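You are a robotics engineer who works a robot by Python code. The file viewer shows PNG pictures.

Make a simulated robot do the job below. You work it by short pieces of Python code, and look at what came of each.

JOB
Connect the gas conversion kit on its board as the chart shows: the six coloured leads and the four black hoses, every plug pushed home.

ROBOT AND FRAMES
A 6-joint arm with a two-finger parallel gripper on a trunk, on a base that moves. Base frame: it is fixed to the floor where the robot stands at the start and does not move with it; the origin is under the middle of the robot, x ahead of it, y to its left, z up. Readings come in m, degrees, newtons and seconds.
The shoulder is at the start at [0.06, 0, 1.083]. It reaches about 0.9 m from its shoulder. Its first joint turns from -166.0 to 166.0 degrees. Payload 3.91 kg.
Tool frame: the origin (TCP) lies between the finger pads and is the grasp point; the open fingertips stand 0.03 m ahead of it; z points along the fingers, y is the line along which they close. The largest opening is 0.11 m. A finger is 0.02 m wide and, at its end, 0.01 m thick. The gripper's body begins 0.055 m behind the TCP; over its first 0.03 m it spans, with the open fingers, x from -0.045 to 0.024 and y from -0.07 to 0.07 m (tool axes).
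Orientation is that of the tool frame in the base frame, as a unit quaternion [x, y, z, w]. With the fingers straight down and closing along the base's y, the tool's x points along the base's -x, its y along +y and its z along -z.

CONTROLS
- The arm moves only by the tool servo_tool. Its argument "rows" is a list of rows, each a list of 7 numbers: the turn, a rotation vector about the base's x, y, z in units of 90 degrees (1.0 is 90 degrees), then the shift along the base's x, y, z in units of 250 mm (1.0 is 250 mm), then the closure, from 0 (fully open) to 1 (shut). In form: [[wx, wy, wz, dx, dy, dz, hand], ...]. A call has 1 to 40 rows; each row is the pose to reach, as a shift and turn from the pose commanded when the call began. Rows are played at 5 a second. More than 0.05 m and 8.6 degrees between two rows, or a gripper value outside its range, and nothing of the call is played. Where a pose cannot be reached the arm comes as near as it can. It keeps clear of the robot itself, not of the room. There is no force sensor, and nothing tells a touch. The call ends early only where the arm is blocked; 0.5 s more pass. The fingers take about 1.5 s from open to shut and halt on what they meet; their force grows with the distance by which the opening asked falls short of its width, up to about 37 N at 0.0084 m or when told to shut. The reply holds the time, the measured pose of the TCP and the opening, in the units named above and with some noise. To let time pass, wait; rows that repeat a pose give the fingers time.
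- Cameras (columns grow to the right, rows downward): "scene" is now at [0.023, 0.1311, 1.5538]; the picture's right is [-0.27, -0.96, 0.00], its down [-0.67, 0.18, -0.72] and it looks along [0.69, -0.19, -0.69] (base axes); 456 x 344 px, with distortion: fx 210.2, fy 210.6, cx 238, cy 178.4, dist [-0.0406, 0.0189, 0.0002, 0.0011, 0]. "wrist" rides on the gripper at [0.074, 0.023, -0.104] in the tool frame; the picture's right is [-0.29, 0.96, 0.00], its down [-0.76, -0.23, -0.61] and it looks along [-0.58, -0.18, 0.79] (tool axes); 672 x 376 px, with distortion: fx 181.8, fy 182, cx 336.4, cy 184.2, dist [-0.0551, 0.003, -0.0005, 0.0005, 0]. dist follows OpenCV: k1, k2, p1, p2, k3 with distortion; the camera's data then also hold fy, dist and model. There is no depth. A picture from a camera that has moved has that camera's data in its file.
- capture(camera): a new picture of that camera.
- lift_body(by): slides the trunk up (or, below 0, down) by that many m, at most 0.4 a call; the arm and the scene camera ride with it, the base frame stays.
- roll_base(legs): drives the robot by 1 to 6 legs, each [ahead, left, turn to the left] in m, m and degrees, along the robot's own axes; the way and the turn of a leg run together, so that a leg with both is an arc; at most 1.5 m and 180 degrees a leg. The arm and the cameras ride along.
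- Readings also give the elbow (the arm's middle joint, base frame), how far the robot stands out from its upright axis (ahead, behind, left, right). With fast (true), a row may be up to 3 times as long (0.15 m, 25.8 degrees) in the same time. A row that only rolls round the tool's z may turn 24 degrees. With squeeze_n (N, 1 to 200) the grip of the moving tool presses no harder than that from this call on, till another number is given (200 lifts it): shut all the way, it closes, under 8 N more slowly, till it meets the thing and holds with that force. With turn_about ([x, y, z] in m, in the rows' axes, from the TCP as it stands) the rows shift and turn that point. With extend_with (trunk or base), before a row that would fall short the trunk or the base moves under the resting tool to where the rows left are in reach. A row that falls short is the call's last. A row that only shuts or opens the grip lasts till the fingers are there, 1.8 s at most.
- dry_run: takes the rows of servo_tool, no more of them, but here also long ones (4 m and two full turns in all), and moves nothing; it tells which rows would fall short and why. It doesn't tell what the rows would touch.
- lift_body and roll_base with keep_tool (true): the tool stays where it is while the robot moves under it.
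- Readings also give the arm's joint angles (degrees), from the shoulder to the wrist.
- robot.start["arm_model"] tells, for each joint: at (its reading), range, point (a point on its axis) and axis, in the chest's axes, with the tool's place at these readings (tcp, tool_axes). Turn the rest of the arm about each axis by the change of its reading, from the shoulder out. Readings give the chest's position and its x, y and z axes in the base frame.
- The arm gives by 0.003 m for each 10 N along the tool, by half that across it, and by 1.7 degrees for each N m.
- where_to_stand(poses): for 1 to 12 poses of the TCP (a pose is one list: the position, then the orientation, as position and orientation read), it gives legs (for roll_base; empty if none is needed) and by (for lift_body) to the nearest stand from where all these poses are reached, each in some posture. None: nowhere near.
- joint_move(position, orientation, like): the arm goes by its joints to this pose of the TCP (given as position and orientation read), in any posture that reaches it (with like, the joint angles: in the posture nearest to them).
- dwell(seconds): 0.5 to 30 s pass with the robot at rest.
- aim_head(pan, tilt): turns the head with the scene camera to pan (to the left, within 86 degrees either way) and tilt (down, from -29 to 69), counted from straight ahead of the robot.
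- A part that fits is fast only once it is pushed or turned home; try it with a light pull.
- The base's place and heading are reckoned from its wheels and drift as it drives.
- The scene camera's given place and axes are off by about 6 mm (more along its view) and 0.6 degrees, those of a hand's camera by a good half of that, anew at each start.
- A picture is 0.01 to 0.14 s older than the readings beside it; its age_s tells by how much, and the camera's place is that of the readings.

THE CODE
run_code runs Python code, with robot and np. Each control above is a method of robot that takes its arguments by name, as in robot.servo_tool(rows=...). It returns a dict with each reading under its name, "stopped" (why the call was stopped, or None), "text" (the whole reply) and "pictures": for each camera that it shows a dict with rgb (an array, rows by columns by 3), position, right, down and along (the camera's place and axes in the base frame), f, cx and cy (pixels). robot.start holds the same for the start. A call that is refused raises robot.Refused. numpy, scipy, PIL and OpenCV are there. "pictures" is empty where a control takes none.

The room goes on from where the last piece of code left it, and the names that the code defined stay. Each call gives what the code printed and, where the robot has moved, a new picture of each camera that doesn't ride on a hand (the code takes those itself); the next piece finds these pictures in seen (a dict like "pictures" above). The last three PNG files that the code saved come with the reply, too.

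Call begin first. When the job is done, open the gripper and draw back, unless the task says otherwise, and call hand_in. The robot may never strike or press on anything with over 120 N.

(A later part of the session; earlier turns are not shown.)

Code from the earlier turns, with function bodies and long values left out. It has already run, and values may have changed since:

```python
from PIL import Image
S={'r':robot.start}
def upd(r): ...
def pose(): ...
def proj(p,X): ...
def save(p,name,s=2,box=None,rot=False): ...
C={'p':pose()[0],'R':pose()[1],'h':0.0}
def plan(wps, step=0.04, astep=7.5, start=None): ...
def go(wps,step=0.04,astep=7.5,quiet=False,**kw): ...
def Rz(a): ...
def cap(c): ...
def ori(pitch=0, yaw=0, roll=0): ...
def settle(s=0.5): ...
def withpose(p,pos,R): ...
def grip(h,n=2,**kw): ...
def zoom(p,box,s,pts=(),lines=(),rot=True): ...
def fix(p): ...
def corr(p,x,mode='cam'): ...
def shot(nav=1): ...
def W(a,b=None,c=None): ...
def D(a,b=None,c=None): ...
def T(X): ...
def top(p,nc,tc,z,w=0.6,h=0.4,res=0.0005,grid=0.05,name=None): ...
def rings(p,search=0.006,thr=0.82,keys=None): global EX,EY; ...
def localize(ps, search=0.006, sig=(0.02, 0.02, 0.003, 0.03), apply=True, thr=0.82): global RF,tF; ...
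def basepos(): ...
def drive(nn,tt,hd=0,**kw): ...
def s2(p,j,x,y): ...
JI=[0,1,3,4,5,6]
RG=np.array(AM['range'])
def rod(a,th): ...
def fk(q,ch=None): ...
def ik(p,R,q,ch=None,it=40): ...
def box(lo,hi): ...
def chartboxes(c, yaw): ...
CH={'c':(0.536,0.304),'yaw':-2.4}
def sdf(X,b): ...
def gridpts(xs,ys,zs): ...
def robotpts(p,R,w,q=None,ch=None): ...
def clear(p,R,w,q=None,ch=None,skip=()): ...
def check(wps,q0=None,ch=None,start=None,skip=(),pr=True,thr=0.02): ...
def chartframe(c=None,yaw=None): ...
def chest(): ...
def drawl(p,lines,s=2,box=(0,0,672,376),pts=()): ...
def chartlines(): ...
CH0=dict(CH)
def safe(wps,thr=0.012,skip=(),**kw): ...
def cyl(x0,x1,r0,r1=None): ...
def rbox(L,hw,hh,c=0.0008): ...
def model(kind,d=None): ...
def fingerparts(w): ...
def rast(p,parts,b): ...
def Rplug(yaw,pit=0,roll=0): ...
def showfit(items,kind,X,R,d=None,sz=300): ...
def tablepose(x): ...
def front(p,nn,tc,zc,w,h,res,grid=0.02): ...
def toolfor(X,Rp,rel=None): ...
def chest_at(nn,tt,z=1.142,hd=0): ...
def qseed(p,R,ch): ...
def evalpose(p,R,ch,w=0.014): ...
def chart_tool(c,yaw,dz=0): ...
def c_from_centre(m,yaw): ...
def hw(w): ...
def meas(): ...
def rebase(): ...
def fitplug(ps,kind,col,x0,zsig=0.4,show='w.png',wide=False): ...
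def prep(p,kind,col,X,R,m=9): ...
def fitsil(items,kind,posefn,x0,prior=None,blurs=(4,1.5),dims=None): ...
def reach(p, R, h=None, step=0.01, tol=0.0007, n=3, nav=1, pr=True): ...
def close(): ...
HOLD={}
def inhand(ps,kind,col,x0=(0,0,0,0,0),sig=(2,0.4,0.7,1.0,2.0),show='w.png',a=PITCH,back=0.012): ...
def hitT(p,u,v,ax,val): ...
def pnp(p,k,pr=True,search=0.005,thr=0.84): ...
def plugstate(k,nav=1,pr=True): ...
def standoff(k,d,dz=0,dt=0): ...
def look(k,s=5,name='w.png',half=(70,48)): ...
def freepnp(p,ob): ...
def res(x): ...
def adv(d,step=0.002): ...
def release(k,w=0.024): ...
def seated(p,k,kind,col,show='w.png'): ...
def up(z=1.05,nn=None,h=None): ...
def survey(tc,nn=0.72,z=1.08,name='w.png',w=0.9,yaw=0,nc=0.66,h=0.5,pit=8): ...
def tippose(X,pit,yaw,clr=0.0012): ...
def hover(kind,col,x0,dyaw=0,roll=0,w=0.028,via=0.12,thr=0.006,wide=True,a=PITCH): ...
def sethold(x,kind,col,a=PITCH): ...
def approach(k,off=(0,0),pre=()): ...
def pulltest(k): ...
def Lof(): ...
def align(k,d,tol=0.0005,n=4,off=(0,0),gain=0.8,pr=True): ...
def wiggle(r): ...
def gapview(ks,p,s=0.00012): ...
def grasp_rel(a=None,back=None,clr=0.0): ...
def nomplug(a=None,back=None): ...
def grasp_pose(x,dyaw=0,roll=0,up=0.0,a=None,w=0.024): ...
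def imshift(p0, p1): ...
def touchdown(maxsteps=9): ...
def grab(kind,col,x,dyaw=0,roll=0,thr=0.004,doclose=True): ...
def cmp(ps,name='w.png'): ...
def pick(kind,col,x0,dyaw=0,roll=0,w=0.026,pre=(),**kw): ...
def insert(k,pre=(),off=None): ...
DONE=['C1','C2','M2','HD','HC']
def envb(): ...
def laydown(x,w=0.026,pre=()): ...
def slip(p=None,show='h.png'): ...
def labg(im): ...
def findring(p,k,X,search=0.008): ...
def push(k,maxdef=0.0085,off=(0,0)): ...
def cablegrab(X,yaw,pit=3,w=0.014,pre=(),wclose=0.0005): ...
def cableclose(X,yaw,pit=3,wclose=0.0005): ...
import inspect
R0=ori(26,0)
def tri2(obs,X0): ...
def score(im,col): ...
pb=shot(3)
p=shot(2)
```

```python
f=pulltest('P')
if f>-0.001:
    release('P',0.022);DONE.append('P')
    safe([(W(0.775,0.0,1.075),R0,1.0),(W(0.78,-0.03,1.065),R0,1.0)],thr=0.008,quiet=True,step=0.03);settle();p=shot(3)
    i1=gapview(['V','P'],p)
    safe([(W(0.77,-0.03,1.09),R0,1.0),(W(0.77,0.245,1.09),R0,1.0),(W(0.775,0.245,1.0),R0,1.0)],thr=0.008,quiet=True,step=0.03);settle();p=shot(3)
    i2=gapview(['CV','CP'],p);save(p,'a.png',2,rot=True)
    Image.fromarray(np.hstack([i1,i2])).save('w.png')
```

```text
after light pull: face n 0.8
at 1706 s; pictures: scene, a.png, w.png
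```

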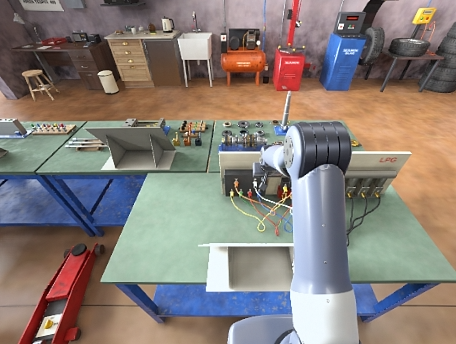

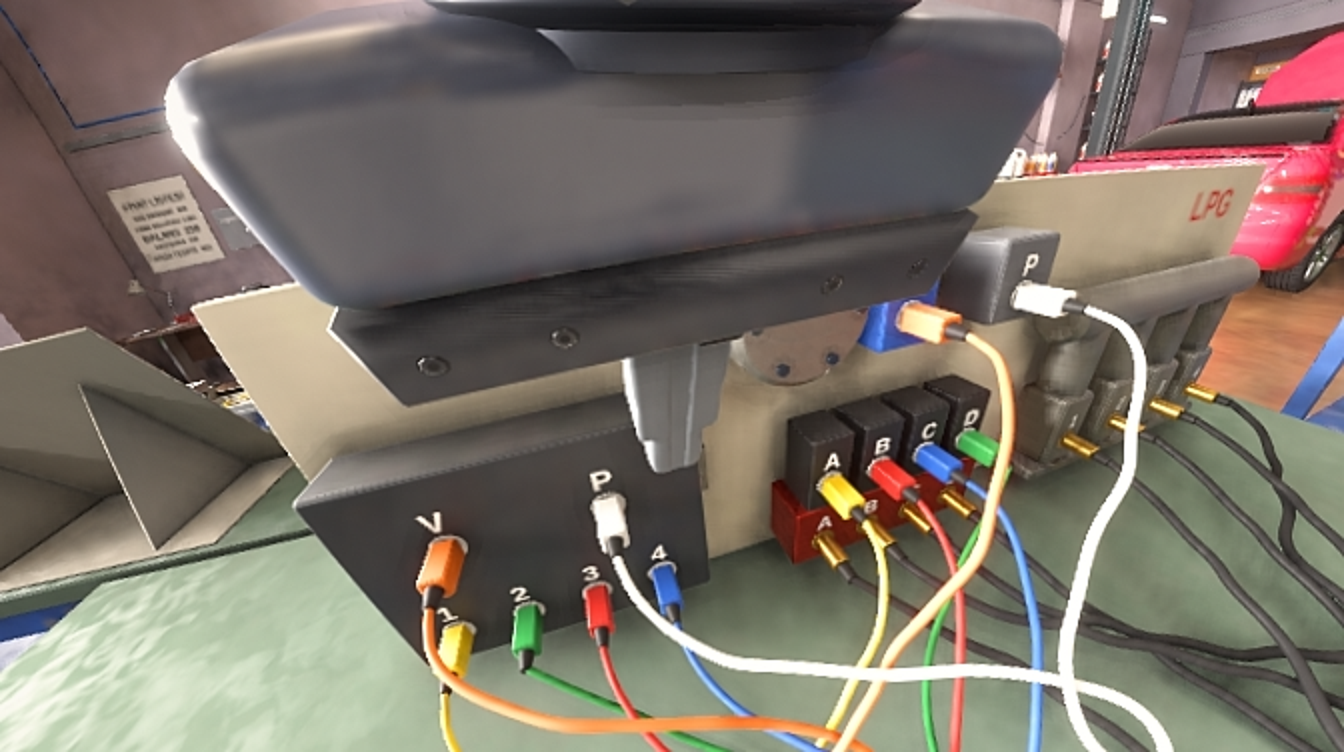

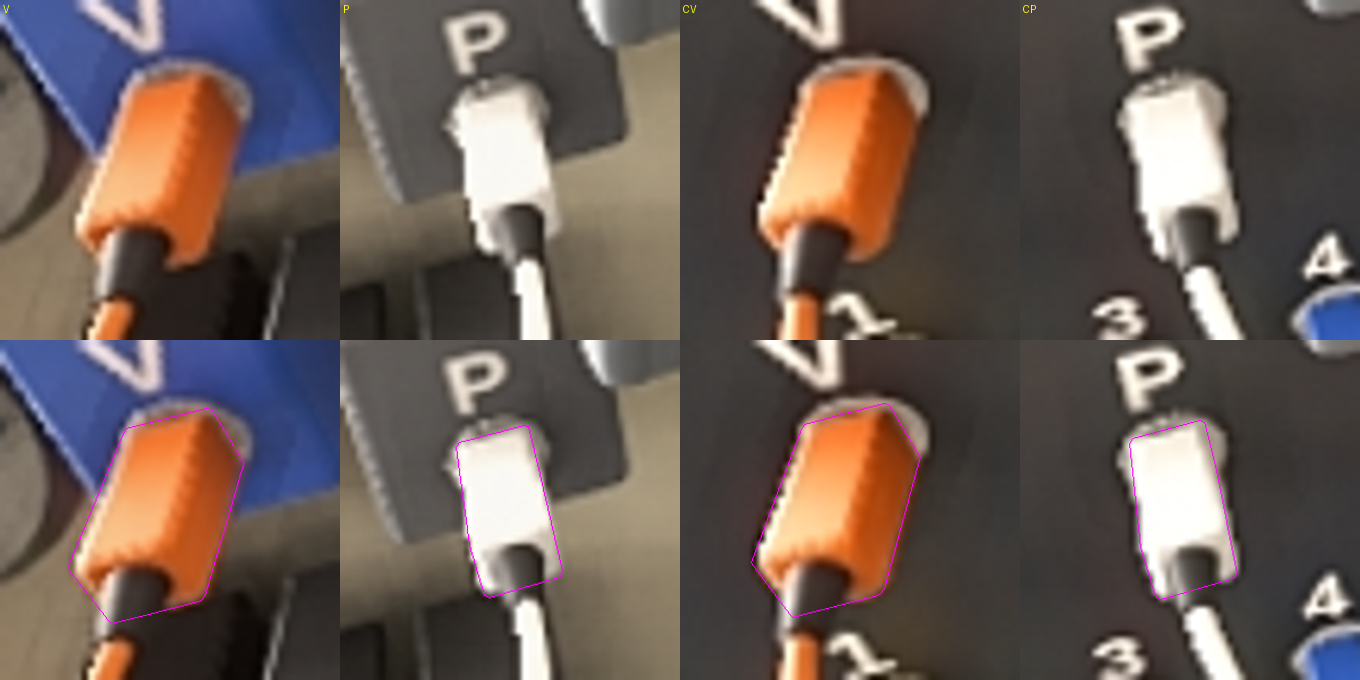

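```python
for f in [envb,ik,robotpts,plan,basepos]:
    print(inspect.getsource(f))
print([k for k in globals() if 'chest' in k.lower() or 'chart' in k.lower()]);print(CH,CH0,RG)
safe([(W(0.775,0.245,1.10),R0,1.0),(W(0.68,0.22,1.17),ori(5,0),1.0)],quiet=True);settle();p=shot(3);localize([p],0.012)
top(p,0.66,0.2,0.783,0.8,0.45,0.8/1400,name='w.png')
```

```text
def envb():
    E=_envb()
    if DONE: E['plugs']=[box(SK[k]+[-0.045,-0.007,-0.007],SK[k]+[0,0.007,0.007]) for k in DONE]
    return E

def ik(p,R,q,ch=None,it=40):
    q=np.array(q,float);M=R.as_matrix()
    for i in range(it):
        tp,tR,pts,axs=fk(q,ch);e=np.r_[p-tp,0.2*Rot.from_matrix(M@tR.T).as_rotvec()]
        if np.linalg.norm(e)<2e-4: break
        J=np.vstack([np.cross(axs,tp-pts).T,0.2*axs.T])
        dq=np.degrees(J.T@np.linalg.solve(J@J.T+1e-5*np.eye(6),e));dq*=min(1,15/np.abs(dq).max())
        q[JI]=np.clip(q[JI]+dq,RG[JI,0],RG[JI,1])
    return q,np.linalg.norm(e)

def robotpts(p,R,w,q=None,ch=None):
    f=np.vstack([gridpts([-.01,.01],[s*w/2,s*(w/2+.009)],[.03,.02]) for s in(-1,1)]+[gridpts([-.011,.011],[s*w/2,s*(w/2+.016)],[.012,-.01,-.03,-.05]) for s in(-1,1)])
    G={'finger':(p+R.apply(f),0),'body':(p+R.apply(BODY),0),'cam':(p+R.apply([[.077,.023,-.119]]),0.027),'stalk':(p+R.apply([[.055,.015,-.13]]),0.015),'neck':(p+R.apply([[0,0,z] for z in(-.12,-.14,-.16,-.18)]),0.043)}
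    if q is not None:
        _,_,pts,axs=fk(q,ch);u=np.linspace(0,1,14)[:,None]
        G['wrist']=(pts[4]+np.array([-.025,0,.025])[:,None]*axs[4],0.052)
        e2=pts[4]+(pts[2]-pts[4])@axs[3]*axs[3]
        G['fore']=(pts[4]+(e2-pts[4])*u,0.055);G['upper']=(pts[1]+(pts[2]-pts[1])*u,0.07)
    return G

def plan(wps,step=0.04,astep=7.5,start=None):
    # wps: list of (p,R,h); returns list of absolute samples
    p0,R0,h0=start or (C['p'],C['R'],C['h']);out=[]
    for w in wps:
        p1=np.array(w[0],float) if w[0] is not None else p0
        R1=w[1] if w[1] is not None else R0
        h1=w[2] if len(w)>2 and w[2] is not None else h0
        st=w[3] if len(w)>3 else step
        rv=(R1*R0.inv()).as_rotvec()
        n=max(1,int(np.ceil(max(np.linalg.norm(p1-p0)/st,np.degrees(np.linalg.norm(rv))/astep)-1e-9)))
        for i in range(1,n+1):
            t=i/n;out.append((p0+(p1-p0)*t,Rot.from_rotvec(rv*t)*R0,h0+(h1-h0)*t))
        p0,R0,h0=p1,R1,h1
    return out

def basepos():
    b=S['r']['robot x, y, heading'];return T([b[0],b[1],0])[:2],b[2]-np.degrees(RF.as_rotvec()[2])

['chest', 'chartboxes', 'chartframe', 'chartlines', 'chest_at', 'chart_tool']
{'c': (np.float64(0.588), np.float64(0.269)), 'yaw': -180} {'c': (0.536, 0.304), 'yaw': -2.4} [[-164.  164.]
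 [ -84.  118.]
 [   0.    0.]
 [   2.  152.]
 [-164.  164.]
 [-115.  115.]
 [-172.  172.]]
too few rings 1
at 1709 s; pictures: scene, w.png
```

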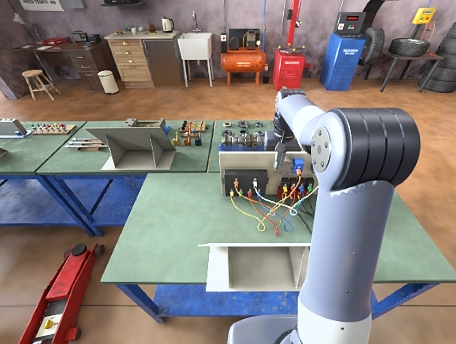

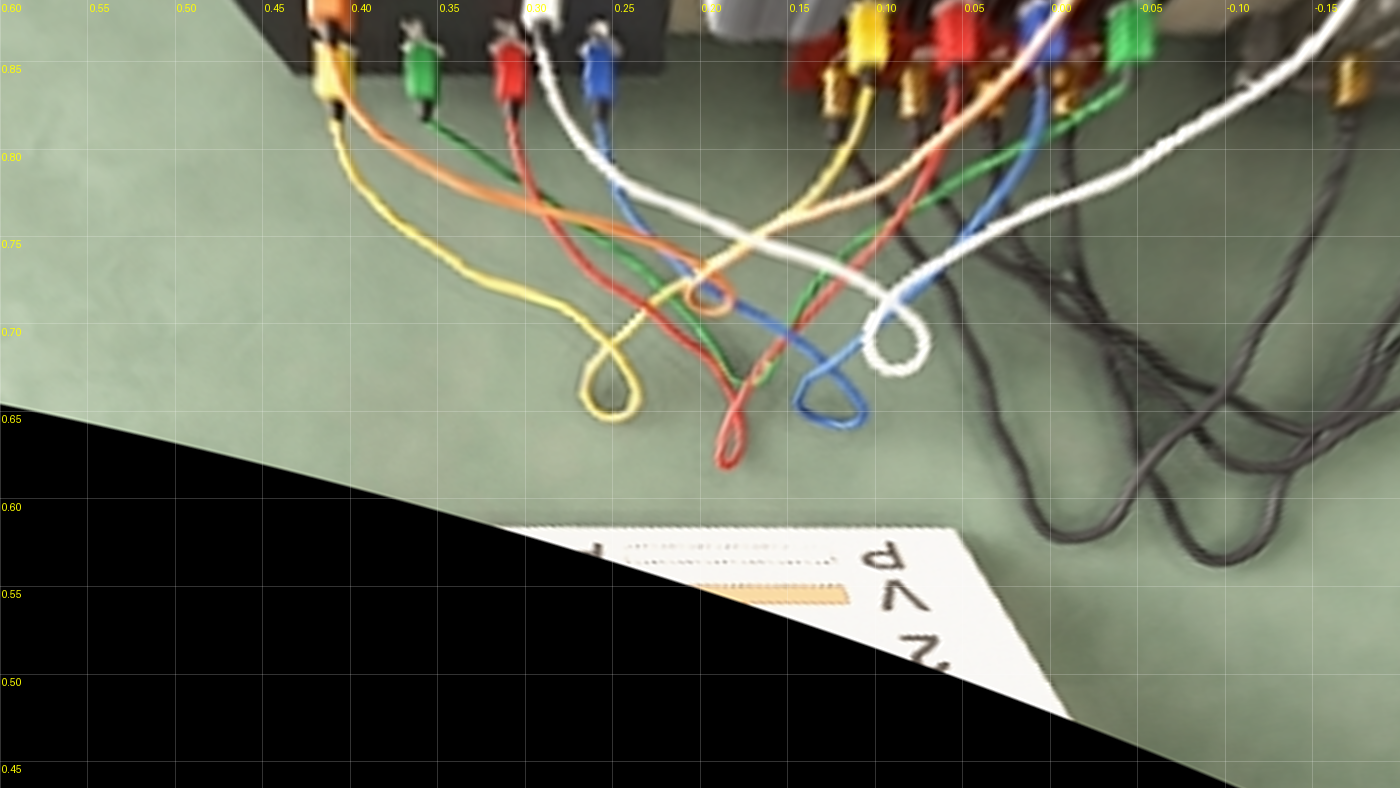

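```python
CHP=dict(CH)
def chartpts(c,yaw,dz):
    o,Rl=chartframe(c,yaw);Rr=Rz(yaw);o=o+[0,0,dz]
    a=[o+Rl.apply([0,u,v]) for u in np.linspace(-.212,.212,15) for v in np.linspace(0,.305,8)]
    b=[o+Rr.apply([v,u,0]) for u in np.linspace(-.212,.212,15) for v in np.linspace(0,.19,6)]
    return np.array(a+b)
def cpath(m=(0.57,0.63),cend=(0.505,0.318)):
    P=[(CHP['c'],-180,0.0),(CHP['c'],-180,0.035),((CHP['c'][0]-0.01,0.45),-180,0.035),(c_from_centre([m[0]-0.05,m[1]],-180),-180,0.035)]
    for y in np.linspace(-180,-2.4,13)[1:]: P.append((c_from_centre([m[0]-0.05*max(0,(-y-135)/45),m[1]],y),y,0.035))
    P+=[((0.415,0.55),-2.4,0.035),((0.415,cend[1]),-2.4,0.02),((0.415,cend[1]),-2.4,0.001),(cend,-2.4,0.001)]
    return P
def evalpath(P,bn,bt,z=1.143,pr=True):
    ch=chest_at(bn,bt,z);CH['c']=None
    q=np.array([0,20,0,110,0,30,0.]);p0,R_=chart_tool(*P[0]);q,e=ik(p0,R_,np.array([30,0,0,120,0,20,90.]),ch,it=200)
    E=envb();out=[];mind=9;minarm=9;minenv=9;lim=999;bad=e;jump=0;qs=[q.copy()]
    for a,b in zip(P[:-1],P[1:]):
        for u in np.linspace(0,1,6)[1:]:
            c=np.array(a[0])*(1-u)+np.array(b[0])*u;y=a[1]*(1-u)+b[1]*u;dz=a[2]*(1-u)+b[2]*u
            p_,R_=chart_tool(tuple(c),y,dz);q1,e=ik(p_,R_,q,ch);jump=max(jump,np.abs(q1-q).max());q=q1;bad=max(bad,e)
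            lim=min(lim,(q[JI]-RG[JI,0]).min(),(RG[JI,1]-q[JI]).min())
            X=chartpts(tuple(c),y,dz);mind=min(mind,np.hypot(X[:,0]-bn,X[:,1]-bt).min())
            G=robotpts(p_,R_,0.003,q,ch)
            for g in('fore','upper','wrist'): minarm=min(minarm,np.linalg.norm(T(G[g][0])[:,None]-X[None],axis=2).min()-G[g][1])
            for e_ in('board','parts','plugs'): minenv=min(minenv,min(sdf(X,b_).min() for b_ in E[e_]))
        qs.append(q.copy())
    CH.update(CHP)
    if pr: print(bn,bt,'bad %.4f jump %.0f lim %.0f axisdist %.3f arm %.3f env %.3f'%(bad,jump,lim,mind,minarm,minenv),qs[0][JI].round(0),qs[-1][JI].round(0))
    return qs
for bn in(0.02,0.06,0.09):
    for bt in(0.3,0.45): evalpath(cpath(),bn,bt)
```

```text
0.02 0.3 bad 0.1485 jump 22 lim 0 axisdist 0.368 arm -0.028 env 0.085 [  7.  18. 126.  28.   7.  56.] [ -1.  75.  20.   2. 115. -87.]
0.02 0.45 bad 0.0322 jump 23 lim 0 axisdist 0.346 arm 0.109 env 0.085 [ 35.  24. 116.  51.  22.  10.] [  12.   81.    7.   -6.  115. -101.]
0.06 0.3 bad 0.0266 jump 27 lim 0 axisdist 0.328 arm 0.101 env 0.085 [  8.  13. 133.  42.   6.  41.] [ -1.  65.  39.   2. 106. -87.]
0.06 0.45 bad 0.0002 jump 28 lim 7 axisdist 0.308 arm 0.128 env 0.085 [ 40.  21. 122.  55.  23.   1.] [  13.   69.   32.   -5.  108. -100.]
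0.09 0.3 bad 0.0123 jump 31 lim 0 axisdist 0.298 arm 0.120 env 0.085 [  9.   9. 137.  53.   6.  29.] [ -1.  60.  50.   2. 100. -87.]
0.09 0.45 bad 0.0002 jump 31 lim 6 axisdist 0.280 arm 0.133 env 0.085 [ 44.  18. 126.  58.  24.  -5.] [  13.   63.   44.   -6.  103. -101.]
at 1709 s; pictures: none, as the robot has not moved
```

```python
np.set_printoptions(linewidth=160)
for bn,bt,m in [(0.06,0.45,(0.57,0.63)),(0.06,0.5,(0.56,0.62)),(0.06,0.55,(0.56,0.62))]:
    P=cpath(m);qs=evalpath(P,bn,bt)
    for a,q in zip(P,qs): print(np.round(a[0],3),round(a[1]),a[2],q[JI].round(0))
```

```text
0.06 0.45 bad 0.0002 jump 28 lim 7 axisdist 0.308 arm 0.128 env 0.085 [ 40.  21. 122.  55.  23.   1.] [  13.   69.   32.   -5.  108. -100.]
[0.588 0.269] -180 0.0 [ 40.  21. 122.  55.  23.   1.]
[0.588 0.269] -180 0.035 [ 40.  15. 120.  43.  28.  15.]
[0.578 0.45 ] -180 0.035 [ -0.   4. 132.  -1.  14.  91.]
[0.615 0.63 ] -180 0.035 [-37.  18. 116. -41.  27. 160.]
[0.628 0.654] -165 0.035 [-28.  17. 117. -22.  18. 123.]
[0.635 0.677] -150 0.035 [-19.  19. 114.  17.  18.  65.]
[0.637 0.696] -136 0.035 [-12.  23. 109.  36.  27.  28.]
[0.619 0.712] -121 0.035 [ -7.  26. 104.  40.  38.   8.]
[0.596 0.721] -106 0.035 [-4. 30. 97. 39. 48. -5.]
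[0.572 0.725] -91 0.035 [ -3.  35.  89.  36.  59. -15.]
[0.548 0.722] -76 0.035 [ -3.  40.  80.  32.  69. -24.]
[0.525 0.714] -62 0.035 [ -5.  45.  71.  28.  78. -33.]
[0.505 0.699] -47 0.035 [ -7.  50.  62.  24.  87. -42.]
[0.489 0.68 ] -32 0.035 [-10.  55.  53.  19.  95. -51.]
[0.479 0.658] -17 0.035 [-13.  59.  45.  15. 102. -60.]
[0.475 0.634] -2 0.035 [-16.  62.  39.   9. 107. -71.]
[0.415 0.55 ] -2 0.035 [ -9.  49.  64.   6.  96. -79.]
[0.415 0.318] -2 0.02 [  15.   52.   62.   -6.   96. -101.]
[0.415 0.318] -2 0.001 [  15.   54.   62.   -6.   94. -101.]
[0.505 0.318] -2 0.001 [  13.   69.   32.   -5.  108. -100.]
0.06 0.5 bad 0.0002 jump 26 lim 4 axisdist 0.282 arm 0.123 env 0.084 [ 47.  25. 116.  51.  28.  -1.] [  17.   72.   26.   -8.  111. -105.]
[0.588 0.269] -180 0.0 [ 47.  25. 116.  51.  28.  -1.]
[0.588 0.269] -180 0.035 [ 47.  19. 114.  43.  32.  10.]
[0.578 0.45 ] -180 0.035 [ 13.   5. 131.  25.  16.  54.]
[0.605 0.62 ] -180 0.035 [-27.  12. 123. -39.  22. 151.]
[0.618 0.644] -165 0.035 [-18.  13. 122.  -6.  15.  98.]
[0.625 0.667] -150 0.035 [ -9.  16. 119.  32.  20.  42.]
[0.627 0.686] -136 0.035 [ -2.  21. 112.  41.  31.  15.]
[0.609 0.702] -121 0.035 [  2.  25. 106.  41.  42.  -1.]
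[0.586 0.711] -106 0.035 [  4.  29.  99.  38.  52. -12.]
[0.562 0.715] -91 0.035 [  5.  34.  91.  34.  62. -22.]
[0.538 0.712] -76 0.035 [  4.  39.  82.  30.  71. -30.]
[0.515 0.704] -62 0.035 [  2.  44.  74.  26.  80. -39.]
[0.495 0.689] -47 0.035 [ -1.  48.  66.  22.  88. -48.]
[0.479 0.67 ] -32 0.035 [ -4.  52.  58.  17.  94. -57.]
[0.469 0.648] -17 0.035 [ -7.  55.  52.  12. 100. -66.]
[0.465 0.624] -2 0.035 [-11.  58.  48.   7. 104. -77.]
[0.415 0.55 ] -2 0.035 [ -4.  48.  65.   3.  96. -84.]
[0.415 0.318] -2 0.02 [  19.   54.   57.   -8.   97. -106.]
[0.415 0.318] -2 0.001 [  19.   56.   58.   -8.   95. -105.]
[0.505 0.318] -2 0.001 [  17.   72.   26.   -8.  111. -105.]
0.06 0.55 bad 0.0017 jump 25 lim 0 axisdist 0.273 arm 0.116 env 0.084 [ 52.  29. 109.  48.  32.  -1.] [  21.   76.   17.  -10.  115. -110.]
[0.588 0.269] -180 0.0 [ 52.  29. 109.  48.  32.  -1.]
[0.588 0.269] -180 0.035 [ 52.  24. 107.  41.  37.   7.]
[0.578 0.45 ] -180 0.035 [ 26.   8. 129.  38.  20.  31.]
[0.605 0.62 ] -180 0.035 [-17.  10. 126. -30.  17. 133.]
[0.618 0.644] -165 0.035 [ -7.  12. 124.  15.  15.  68.]
[0.625 0.667] -150 0.035 [  1.  16. 119.  39.  24.  26.]
[0.627 0.686] -136 0.035 [  7.  21. 112.  42.  35.   6.]
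[0.609 0.702] -121 0.035 [ 10.  25. 105.  41.  46.  -7.]
[0.586 0.711] -106 0.035 [ 11.  30.  97.  37.  56. -18.]
[0.562 0.715] -91 0.035 [ 11.  35.  89.  33.  65. -26.]
[0.538 0.712] -76 0.035 [ 10.  40.  81.  28.  74. -35.]
[0.515 0.704] -62 0.035 [  7.  44.  73.  24.  82. -43.]
[0.495 0.689] -47 0.035 [  5.  49.  65.  20.  90. -52.]
[0.479 0.67 ] -32 0.035 [  1.  52.  58.  15.  96. -61.]
[0.469 0.648] -17 0.035 [ -2.  55.  53.  10. 100. -71.]
[0.465 0.624] -2 0.035 [ -6.  56.  50.   4. 103. -82.]
[0.415 0.55 ] -2 0.035 [  1.  48.  66.   1.  96. -89.]
[0.415 0.318] -2 0.02 [  24.   57.   52.  -11.   99. -111.]
[0.415 0.318] -2 0.001 [  24.   58.   53.  -11.   97. -110.]
[0.505 0.318] -2 0.001 [  21.   76.   17.  -10.  115. -110.]
at 1709 s; pictures: none, as the robot has not moved
```

```python
safe([(W(0.70,0.18,1.2),ori(26,0),0.6)],quiet=True)
drive(0.063,0.44)
safe([(W(0.68,0.33,1.15),ori(20,0),0.6)],quiet=True);settle();p=shot(2);localize([p],0.02);localize([p]);print(basepos())
gp,gR=chart_tool(CH['c'],CH['yaw']);zt=gR.apply([0,0,1])
safe([(W(0.62,0.30,1.22),ori(26,0),0.6),(gp-zt*0.14+D(0.04,0,0.0),gR,0.6),(gp-zt*0.075,gR,0.6,0.02)],quiet=True,astep=6);settle();p=shot(2)
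def overlay(p,lines,s=2):
    L=[]
    for pts,col in lines:
        pts=np.array(pts);P_=np.vstack([np.linspace(a,b,25) for a,b in zip(pts[:-1],pts[1:])]);Xw=np.array([W(x) for x in P_])
        ok=(Xw-p['position'])@np.array(p['along'])>0.25*np.linalg.norm(Xw-p['position'],axis=1)
        uv=proj(p,Xw)
        for i in range(len(uv)-1):
            if ok[i] and ok[i+1]: L.append((uv[i:i+2],col))
    return zoom(p,(0,0,672,376),s,lines=L)
overlay(p,chartlines()).save('a.png');print(S['r']['joint angles'])
```

```text
base (array([0.064, 0.434]), np.float64(0.22816217282908013)) None tcp [0.6636 0.4078 1.1999]
too few rings 1
too few rings 1
(array([0.064 , 0.4339]), np.float64(0.22816217282908013))
[43.2, 4.2, 0.0, 124.2, 37.0, 34.6, 19.1]
at 1720 s; pictures: scene, a.png
```

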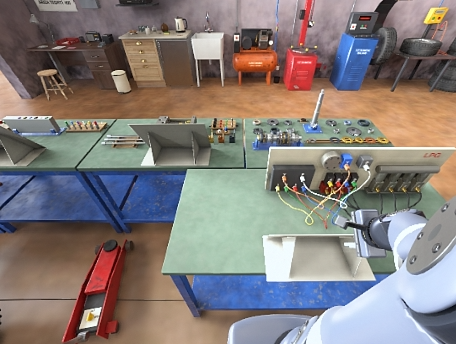

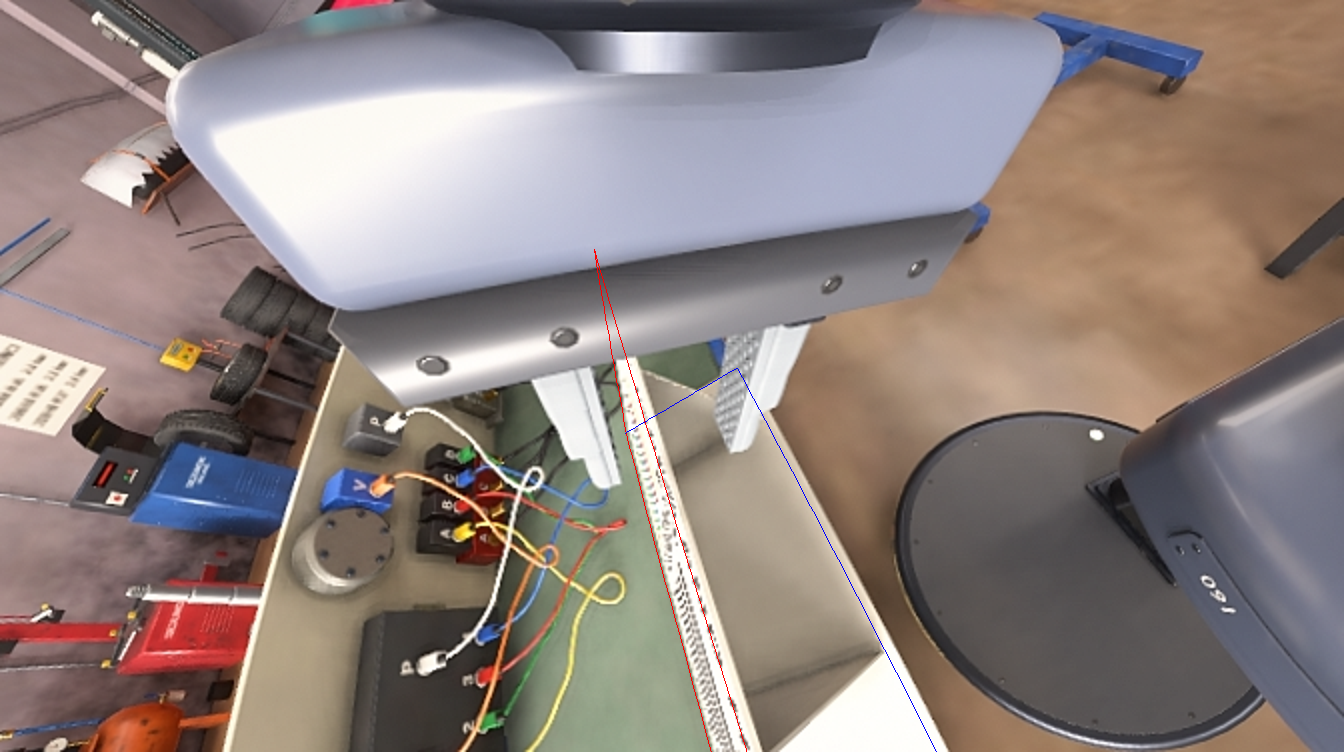

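```python
L=[]
for dn,col in[(0,(255,0,0)),(-0.005,(0,200,0)),(-0.01,(0,0,255))]:
    o,Rl=chartframe((CH['c'][0]+dn,CH['c'][1]),CH['yaw']);L.append((proj(p,np.array([W(o+Rl.apply([0,a,0.305])) for a in np.linspace(-.21,.12,40)])),col))
zoom(p,(270,0,400,210),5,lines=L).save('a.png')
```

```text
at 1720 s; pictures: a.png
```

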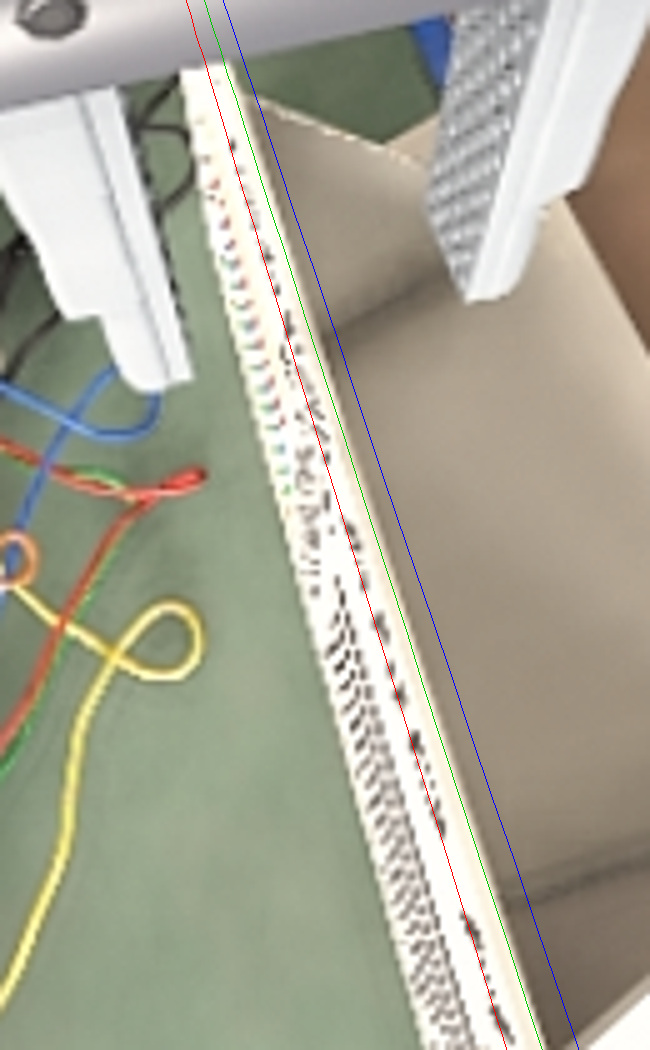

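```python
CH['c']=(0.5865,0.269);CHP=dict(CH)
gp,gR=chart_tool(CH['c'],CH['yaw']);zt=gR.apply([0,0,1])
safe([(gp-zt*0.05,gR,0.6,0.015),(gp,gR,0.6,0.01)],skip=(('finger','chart'),),quiet=True);settle()
go([(None,None,0.75),(None,None,0.85),(None,None,0.92),(None,None,1.0),(None,None,1.0)],quiet=True);settle();print('width',S['r']['width'])
pc0=shot(2);CH['c']=None
if 0.0015<S['r']['width']<0.005:
    go([(*chart_tool(CHP['c'],-180,0.035),1.0,0.005)],quiet=True);settle();pc1=shot(2);print('width',S['r']['width'])
    Image.fromarray(np.hstack([np.array(zoom(q,(240,0,440,220),3)) for q in(pc0,pc1)])).save('a.png')
```

```text
width 0.0026
width 0.0026
at 1727 s; pictures: scene, a.png
```

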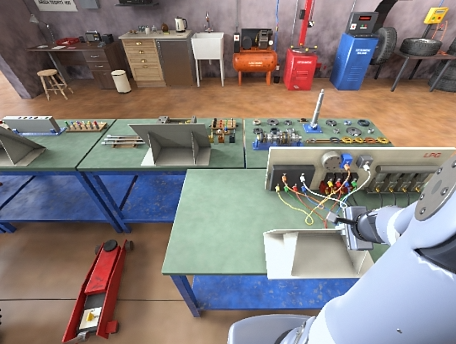

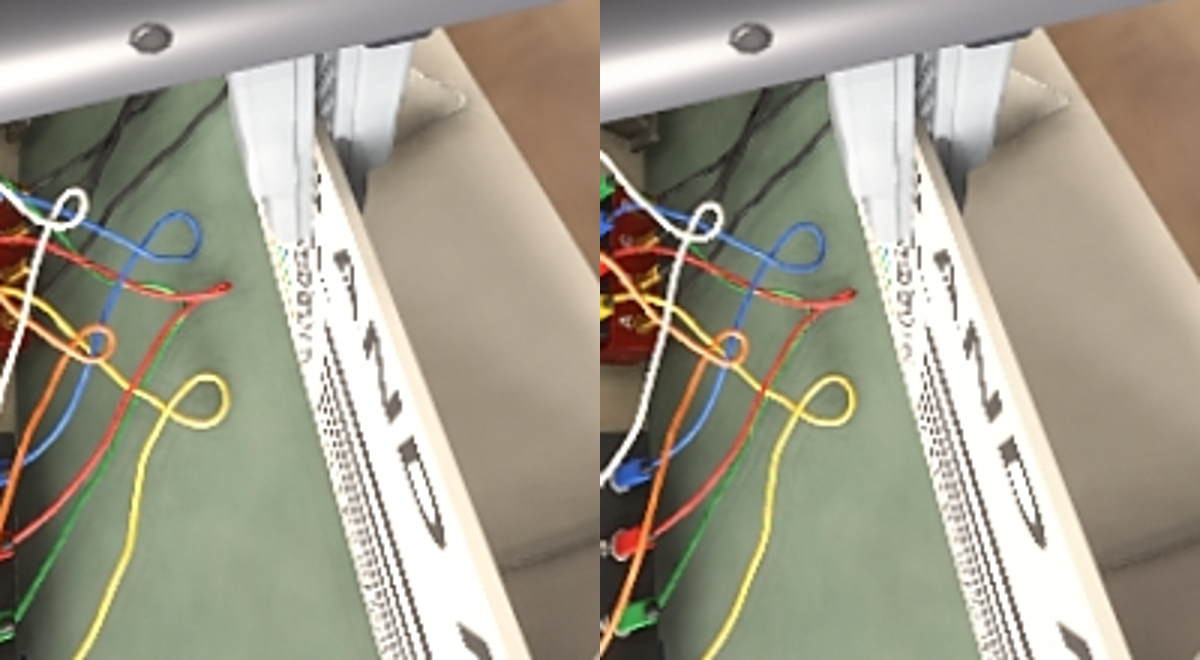

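```python
P=cpath((0.565,0.63));(bn,bt),_=basepos();evalpath(P,bn,bt);CH['c']=None
def carry(seg,step=0.015,astep=4.5):
    safe([(*chart_tool(*a),1.0) for a in seg],step=step,astep=astep,quiet=True);settle();print('width',S['r']['width'],S['r']['joint angles'])
carry(P[2:4])
s=cap('scene');Image.fromarray(s['rgb']).resize((912,688)).save('b.png')
carry(P[4:10]);pc2=shot(2)
Image.fromarray(np.hstack([np.array(zoom(q,(240,0,440,220),3)) for q in(pc0,pc2)])).save('a.png')
```

```text
0.06404414777810952 0.4339007341886878 bad 0.0002 jump 30 lim 8 axisdist 0.306 arm 0.129 env 0.088 [ 38.  19. 124.  57.  21.   1.] [ 11.  67.  36.  -5. 107. -99.]
width 0.0026 [-39.7, 17.7, 0.0, 115.8, -41.1, 28.9, 162.9]
width 0.0026 [-5.0, 34.0, 0.0, 90.7, 36.4, 57.3, -14.5]
at 1739 s; pictures: scene, b.png, a.png
```

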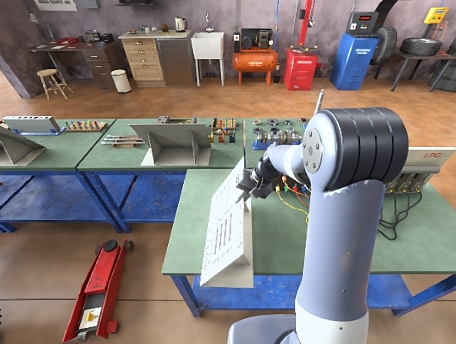

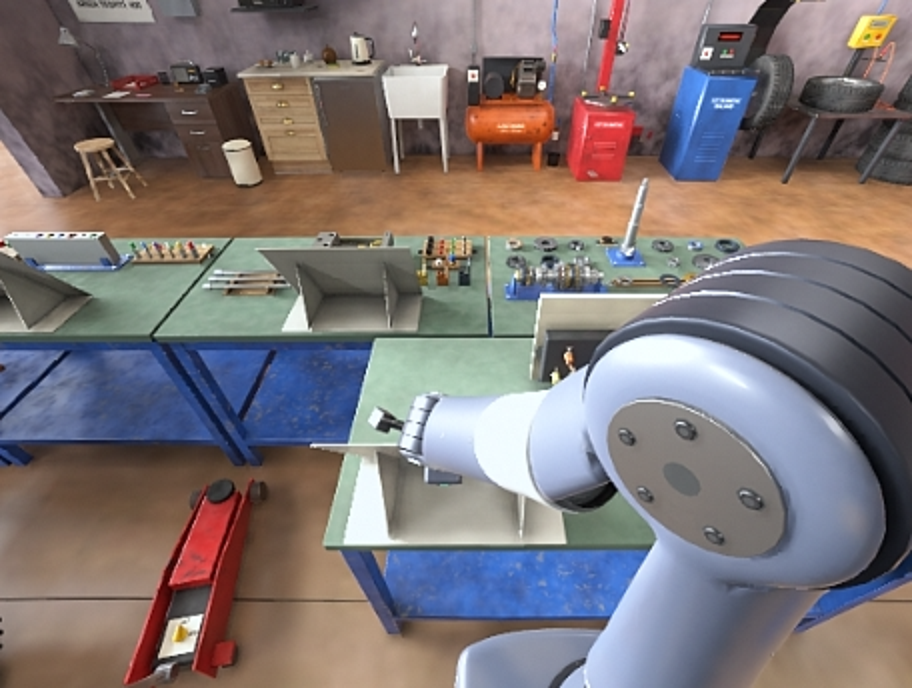

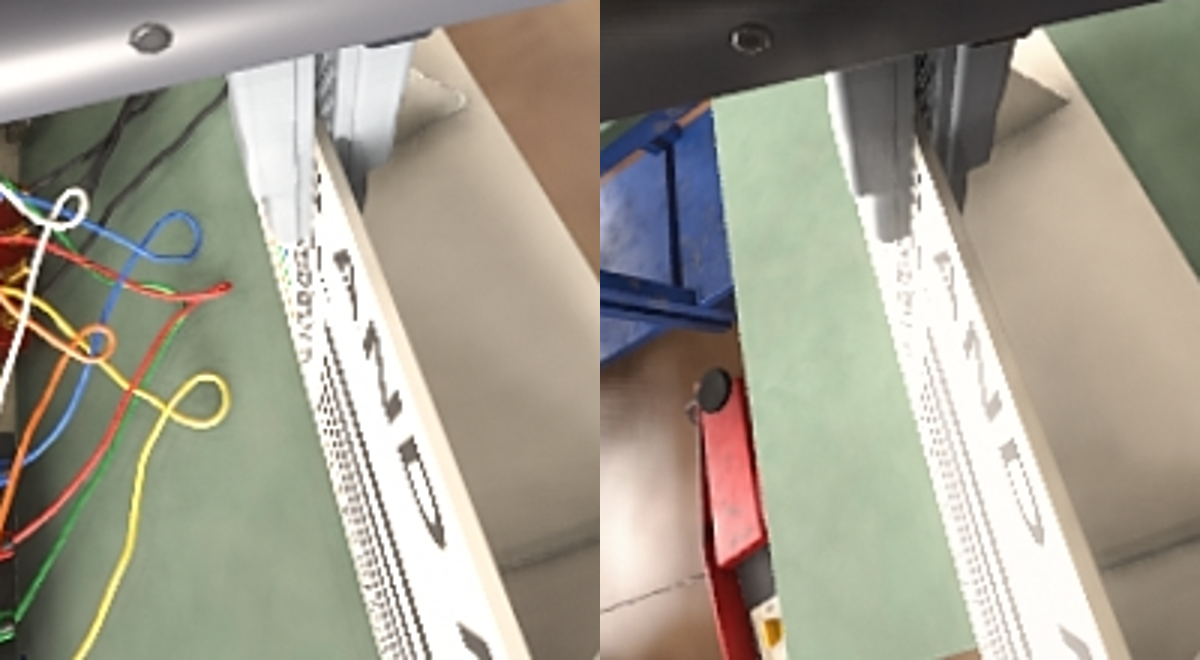

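```python
carry(P[10:17]);
carry([((0.415,0.318),-2.4,0.025),((0.415,0.318),-2.4,0.006)],step=0.015);pc3=shot(2);save(pc3,'a.png',2,rot=True)
s=cap('scene');Image.fromarray(s['rgb']).crop((150,120,456,320)).resize((1224,800)).save('b.png')
```

```text
width 0.0026 [-11.0, 48.8, 0.0, 64.2, 6.8, 96.3, -77.7]
width 0.0026 [13.2, 51.8, 0.0, 64.3, -5.3, 93.5, -99.8]
at 1751 s; pictures: scene, a.png, b.png
```

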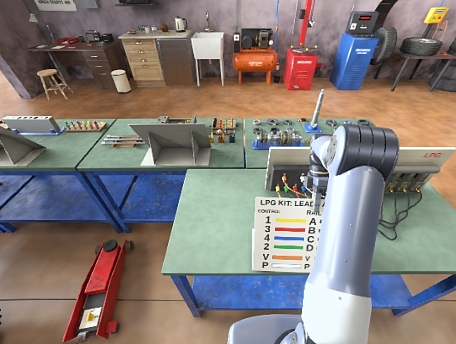

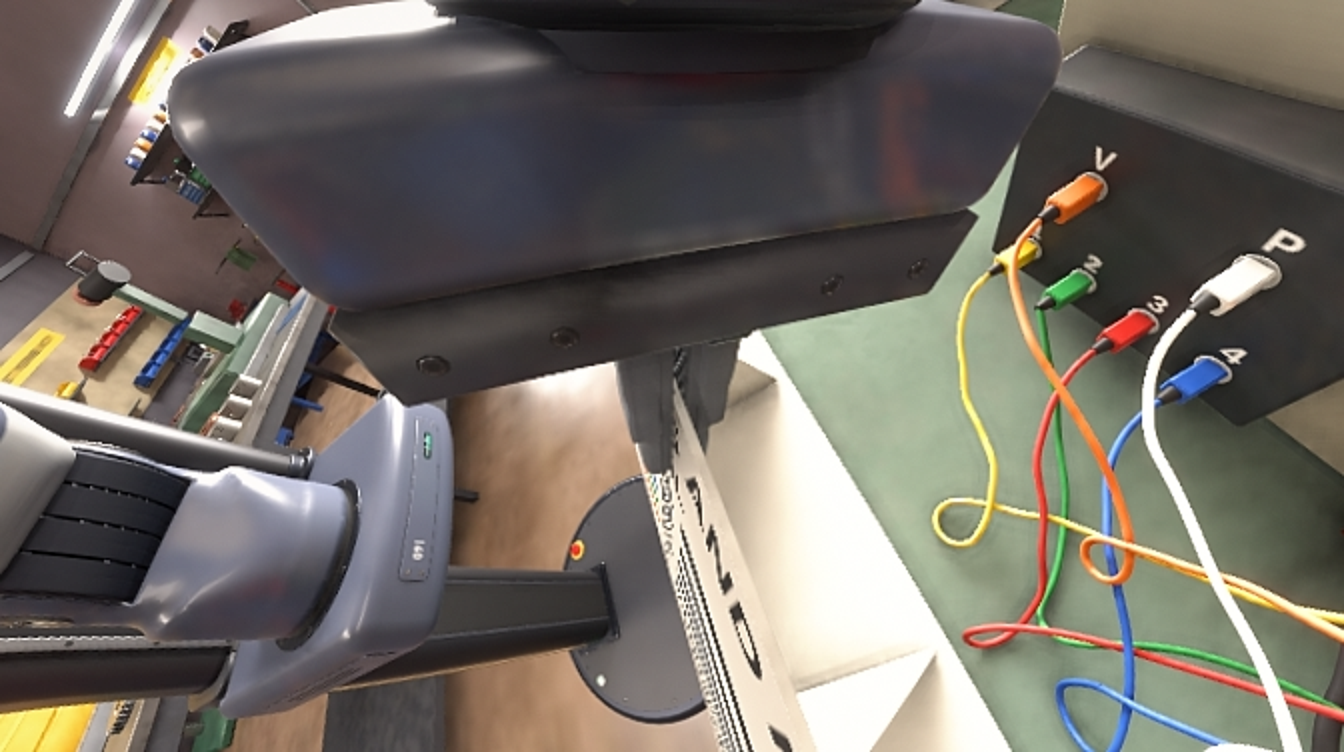

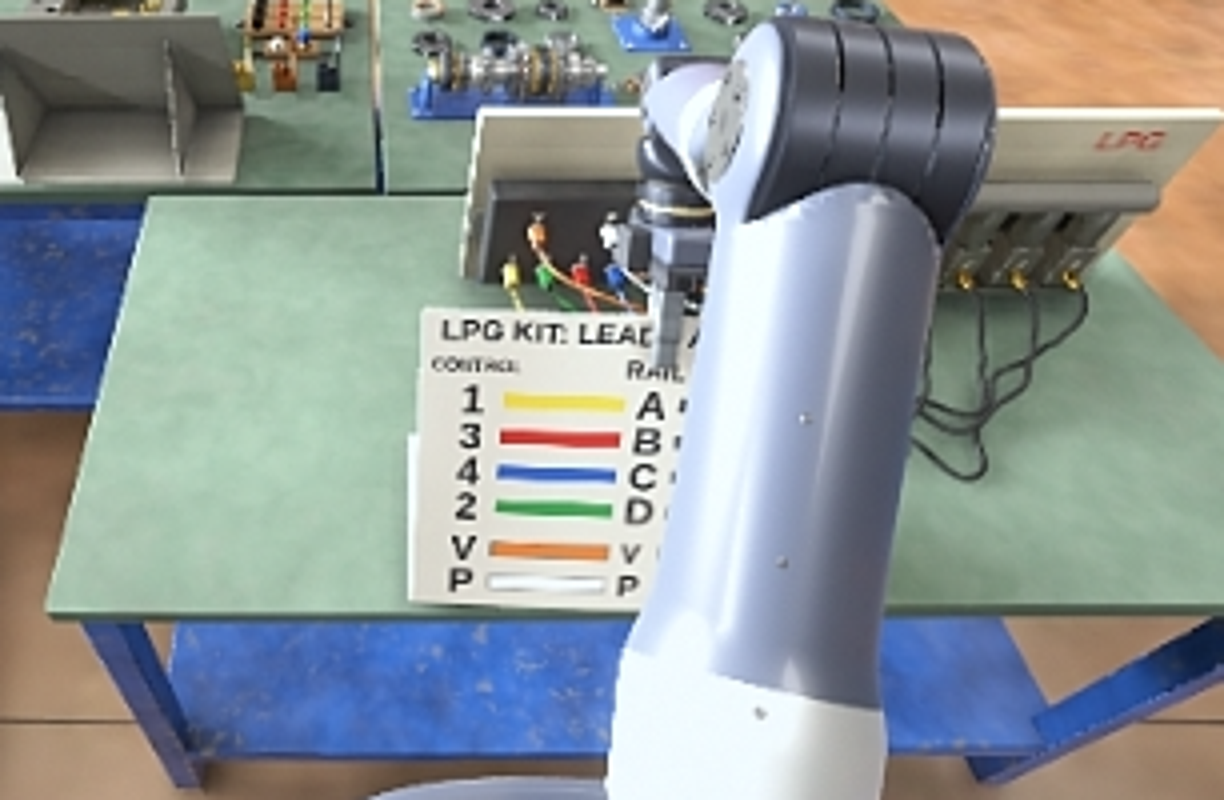

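```python
carry([((0.415,0.318),-2.4,0.0003)],step=0.003)
ims=[np.array(zoom(shot(2),(0,0,370,330),2))]
for cn in(0.44,0.465):
    carry([((cn,0.318),-2.4,0.0003)],step=0.004);ims.append(np.array(zoom(shot(2),(0,0,370,330),2)))
Image.fromarray(np.hstack(ims[1:])).save('a.png');Image.fromarray(ims[0]).save('b.png')
```

```text
width 0.0026 [13.3, 52.3, 0.0, 64.5, -5.4, 92.8, -99.8]
width 0.0026 [12.7, 55.7, 0.0, 57.8, -5.1, 96.1, -99.5]
width 0.0026 [12.2, 59.8, 0.0, 49.9, -5.0, 100.2, -99.3]
at 1757 s; pictures: scene, a.png, b.png
```

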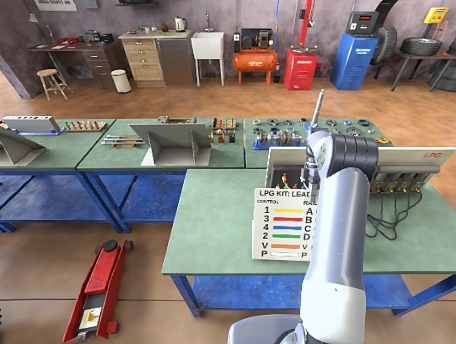

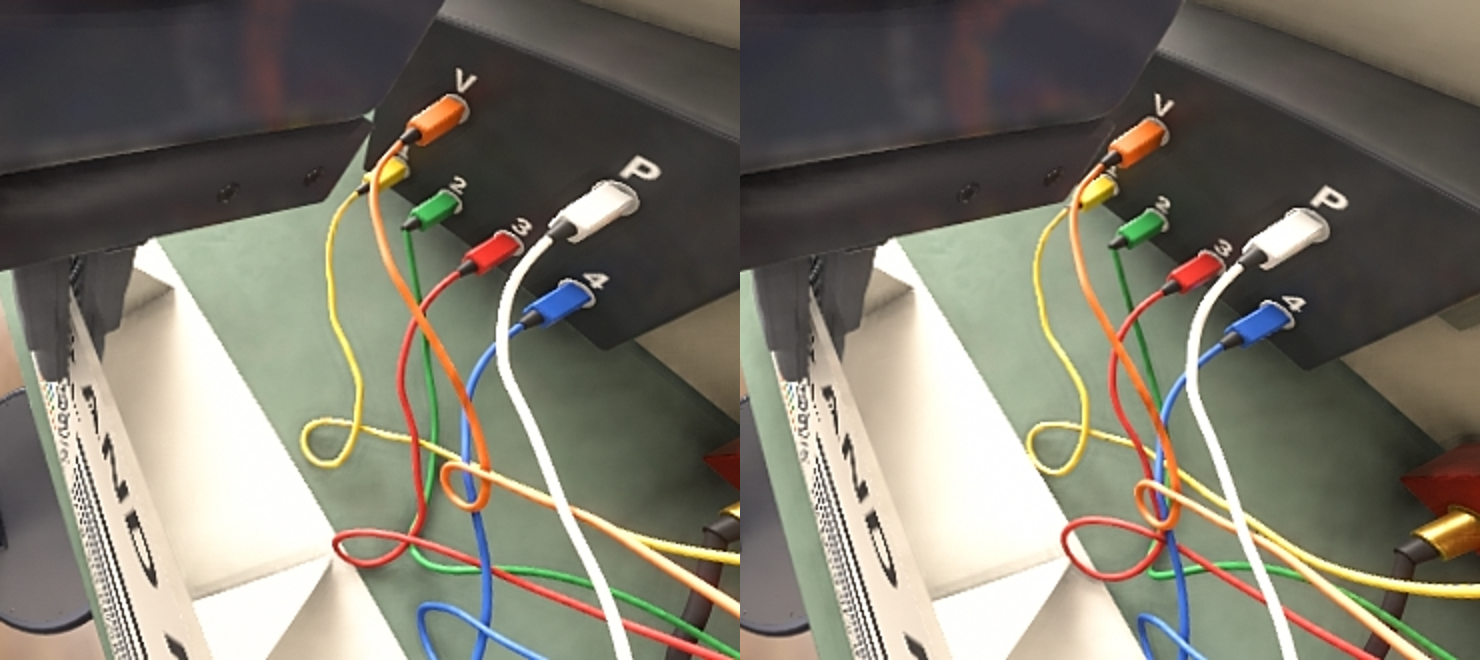

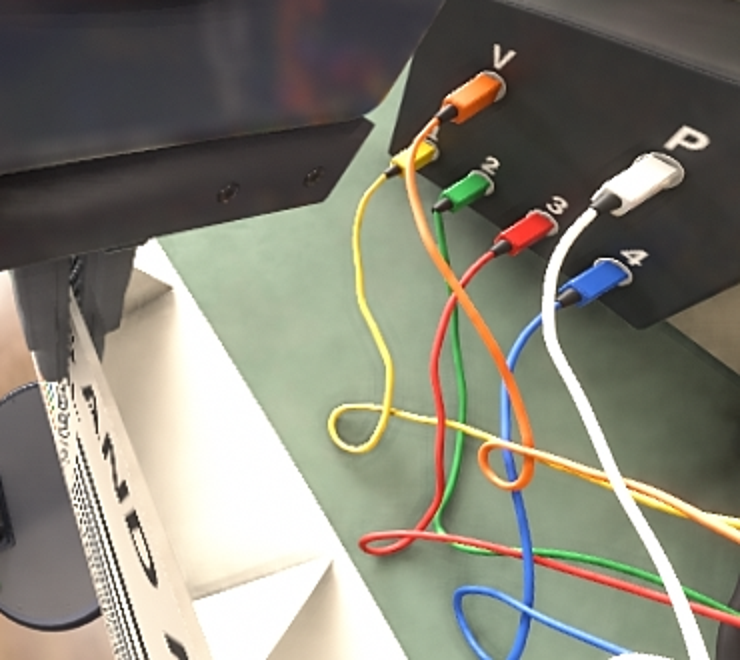

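```python
ims=[]
for cn in(0.488,0.510):
    carry([((cn,0.316),-2.4,0.0003)],step=0.004);ims.append(np.array(zoom(shot(2),(0,0,370,330),2)))
Image.fromarray(np.hstack(ims)).save('a.png');print(T(pose()[0])-T(C['p']))
```

```text
width 0.0026 [11.8, 63.6, 0.0, 42.3, -4.8, 103.9, -99.3]
width 0.0026 [11.5, 68.0, 0.0, 33.5, -4.8, 108.4, -99.4]
[-0.0006 -0.0009 -0.0012]
at 1761 s; pictures: scene, a.png
```

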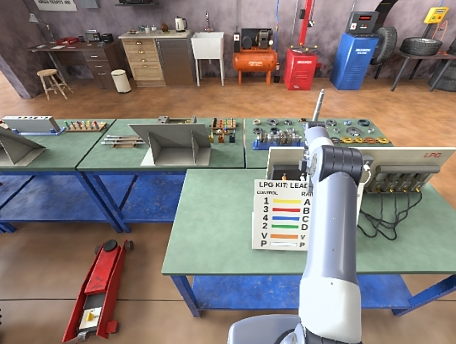

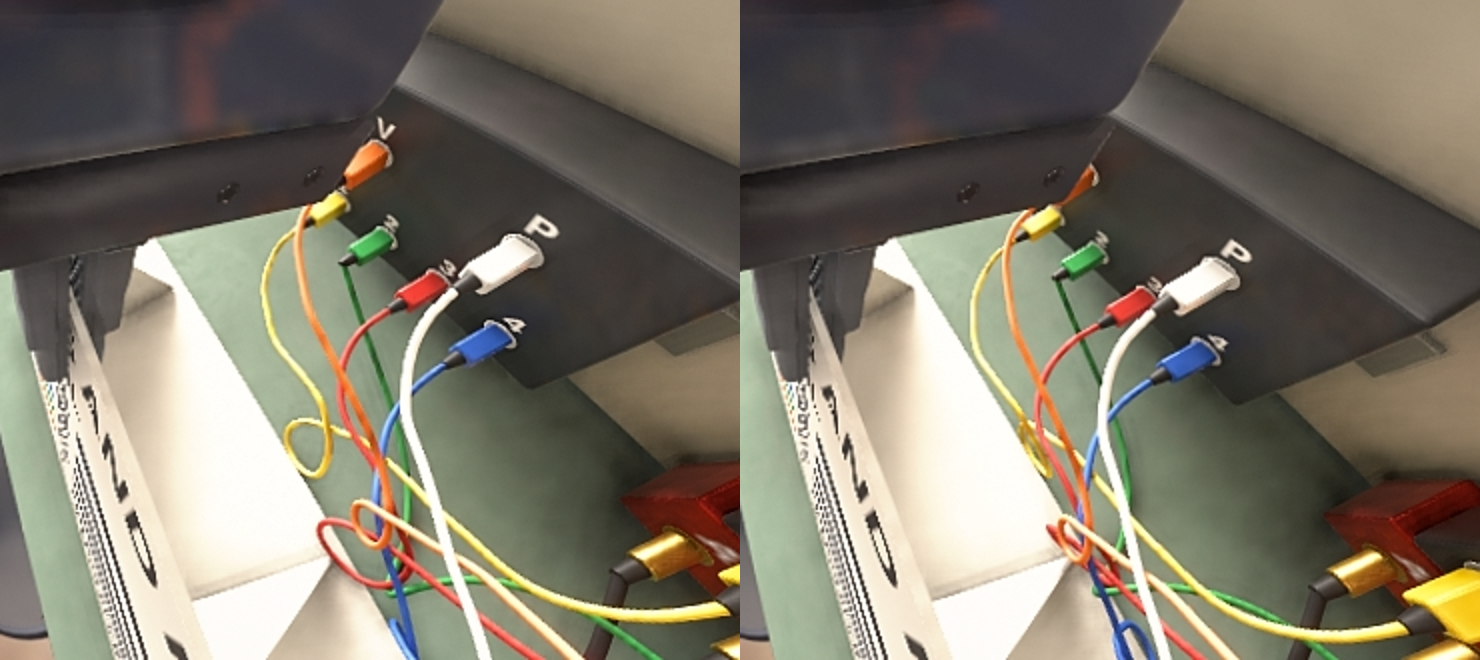

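```python
cF=(0.510,0.316)
go([(*chart_tool(cF,-2.4,-0.0004),1.0)],quiet=True);settle();pa=shot(2)
go([(None,None,0.97),(None,None,0.93),(None,None,0.85),(None,None,0.7),(None,None,0.5),(None,None,0.4),(None,None,0.4)],quiet=True);settle();upd(robot.dwell(seconds=1.5));pb=shot(2)
CH.update(c=cF,yaw=-2.4)
Image.fromarray(np.hstack([np.array(zoom(q,(60,0,430,330),2)) for q in(pa,pb)])).save('a.png')
gp,gR=chart_tool(cF,-2.4);zt=gR.apply([0,0,1])
out=[(gp-zt*0.02+[0,0,0.01],ori(-22,-2.4,-90),0.4,0.01),(gp-zt*0.025+[0,0,0.05],ori(-12,-2.4,-90),0.4,0.01),(gp+[0,0,0.12],ori(5,-2.4,-90),0.4,0.02)]
check(out,thr=0.05)
```

```text
ikerr 0.0002 jump 5 lim 9 q [  13.   39.   61.    1.   75. -101.] {'finger/chart': 26, 'body/chart': 49}
at 1766 s; pictures: scene, a.png
```

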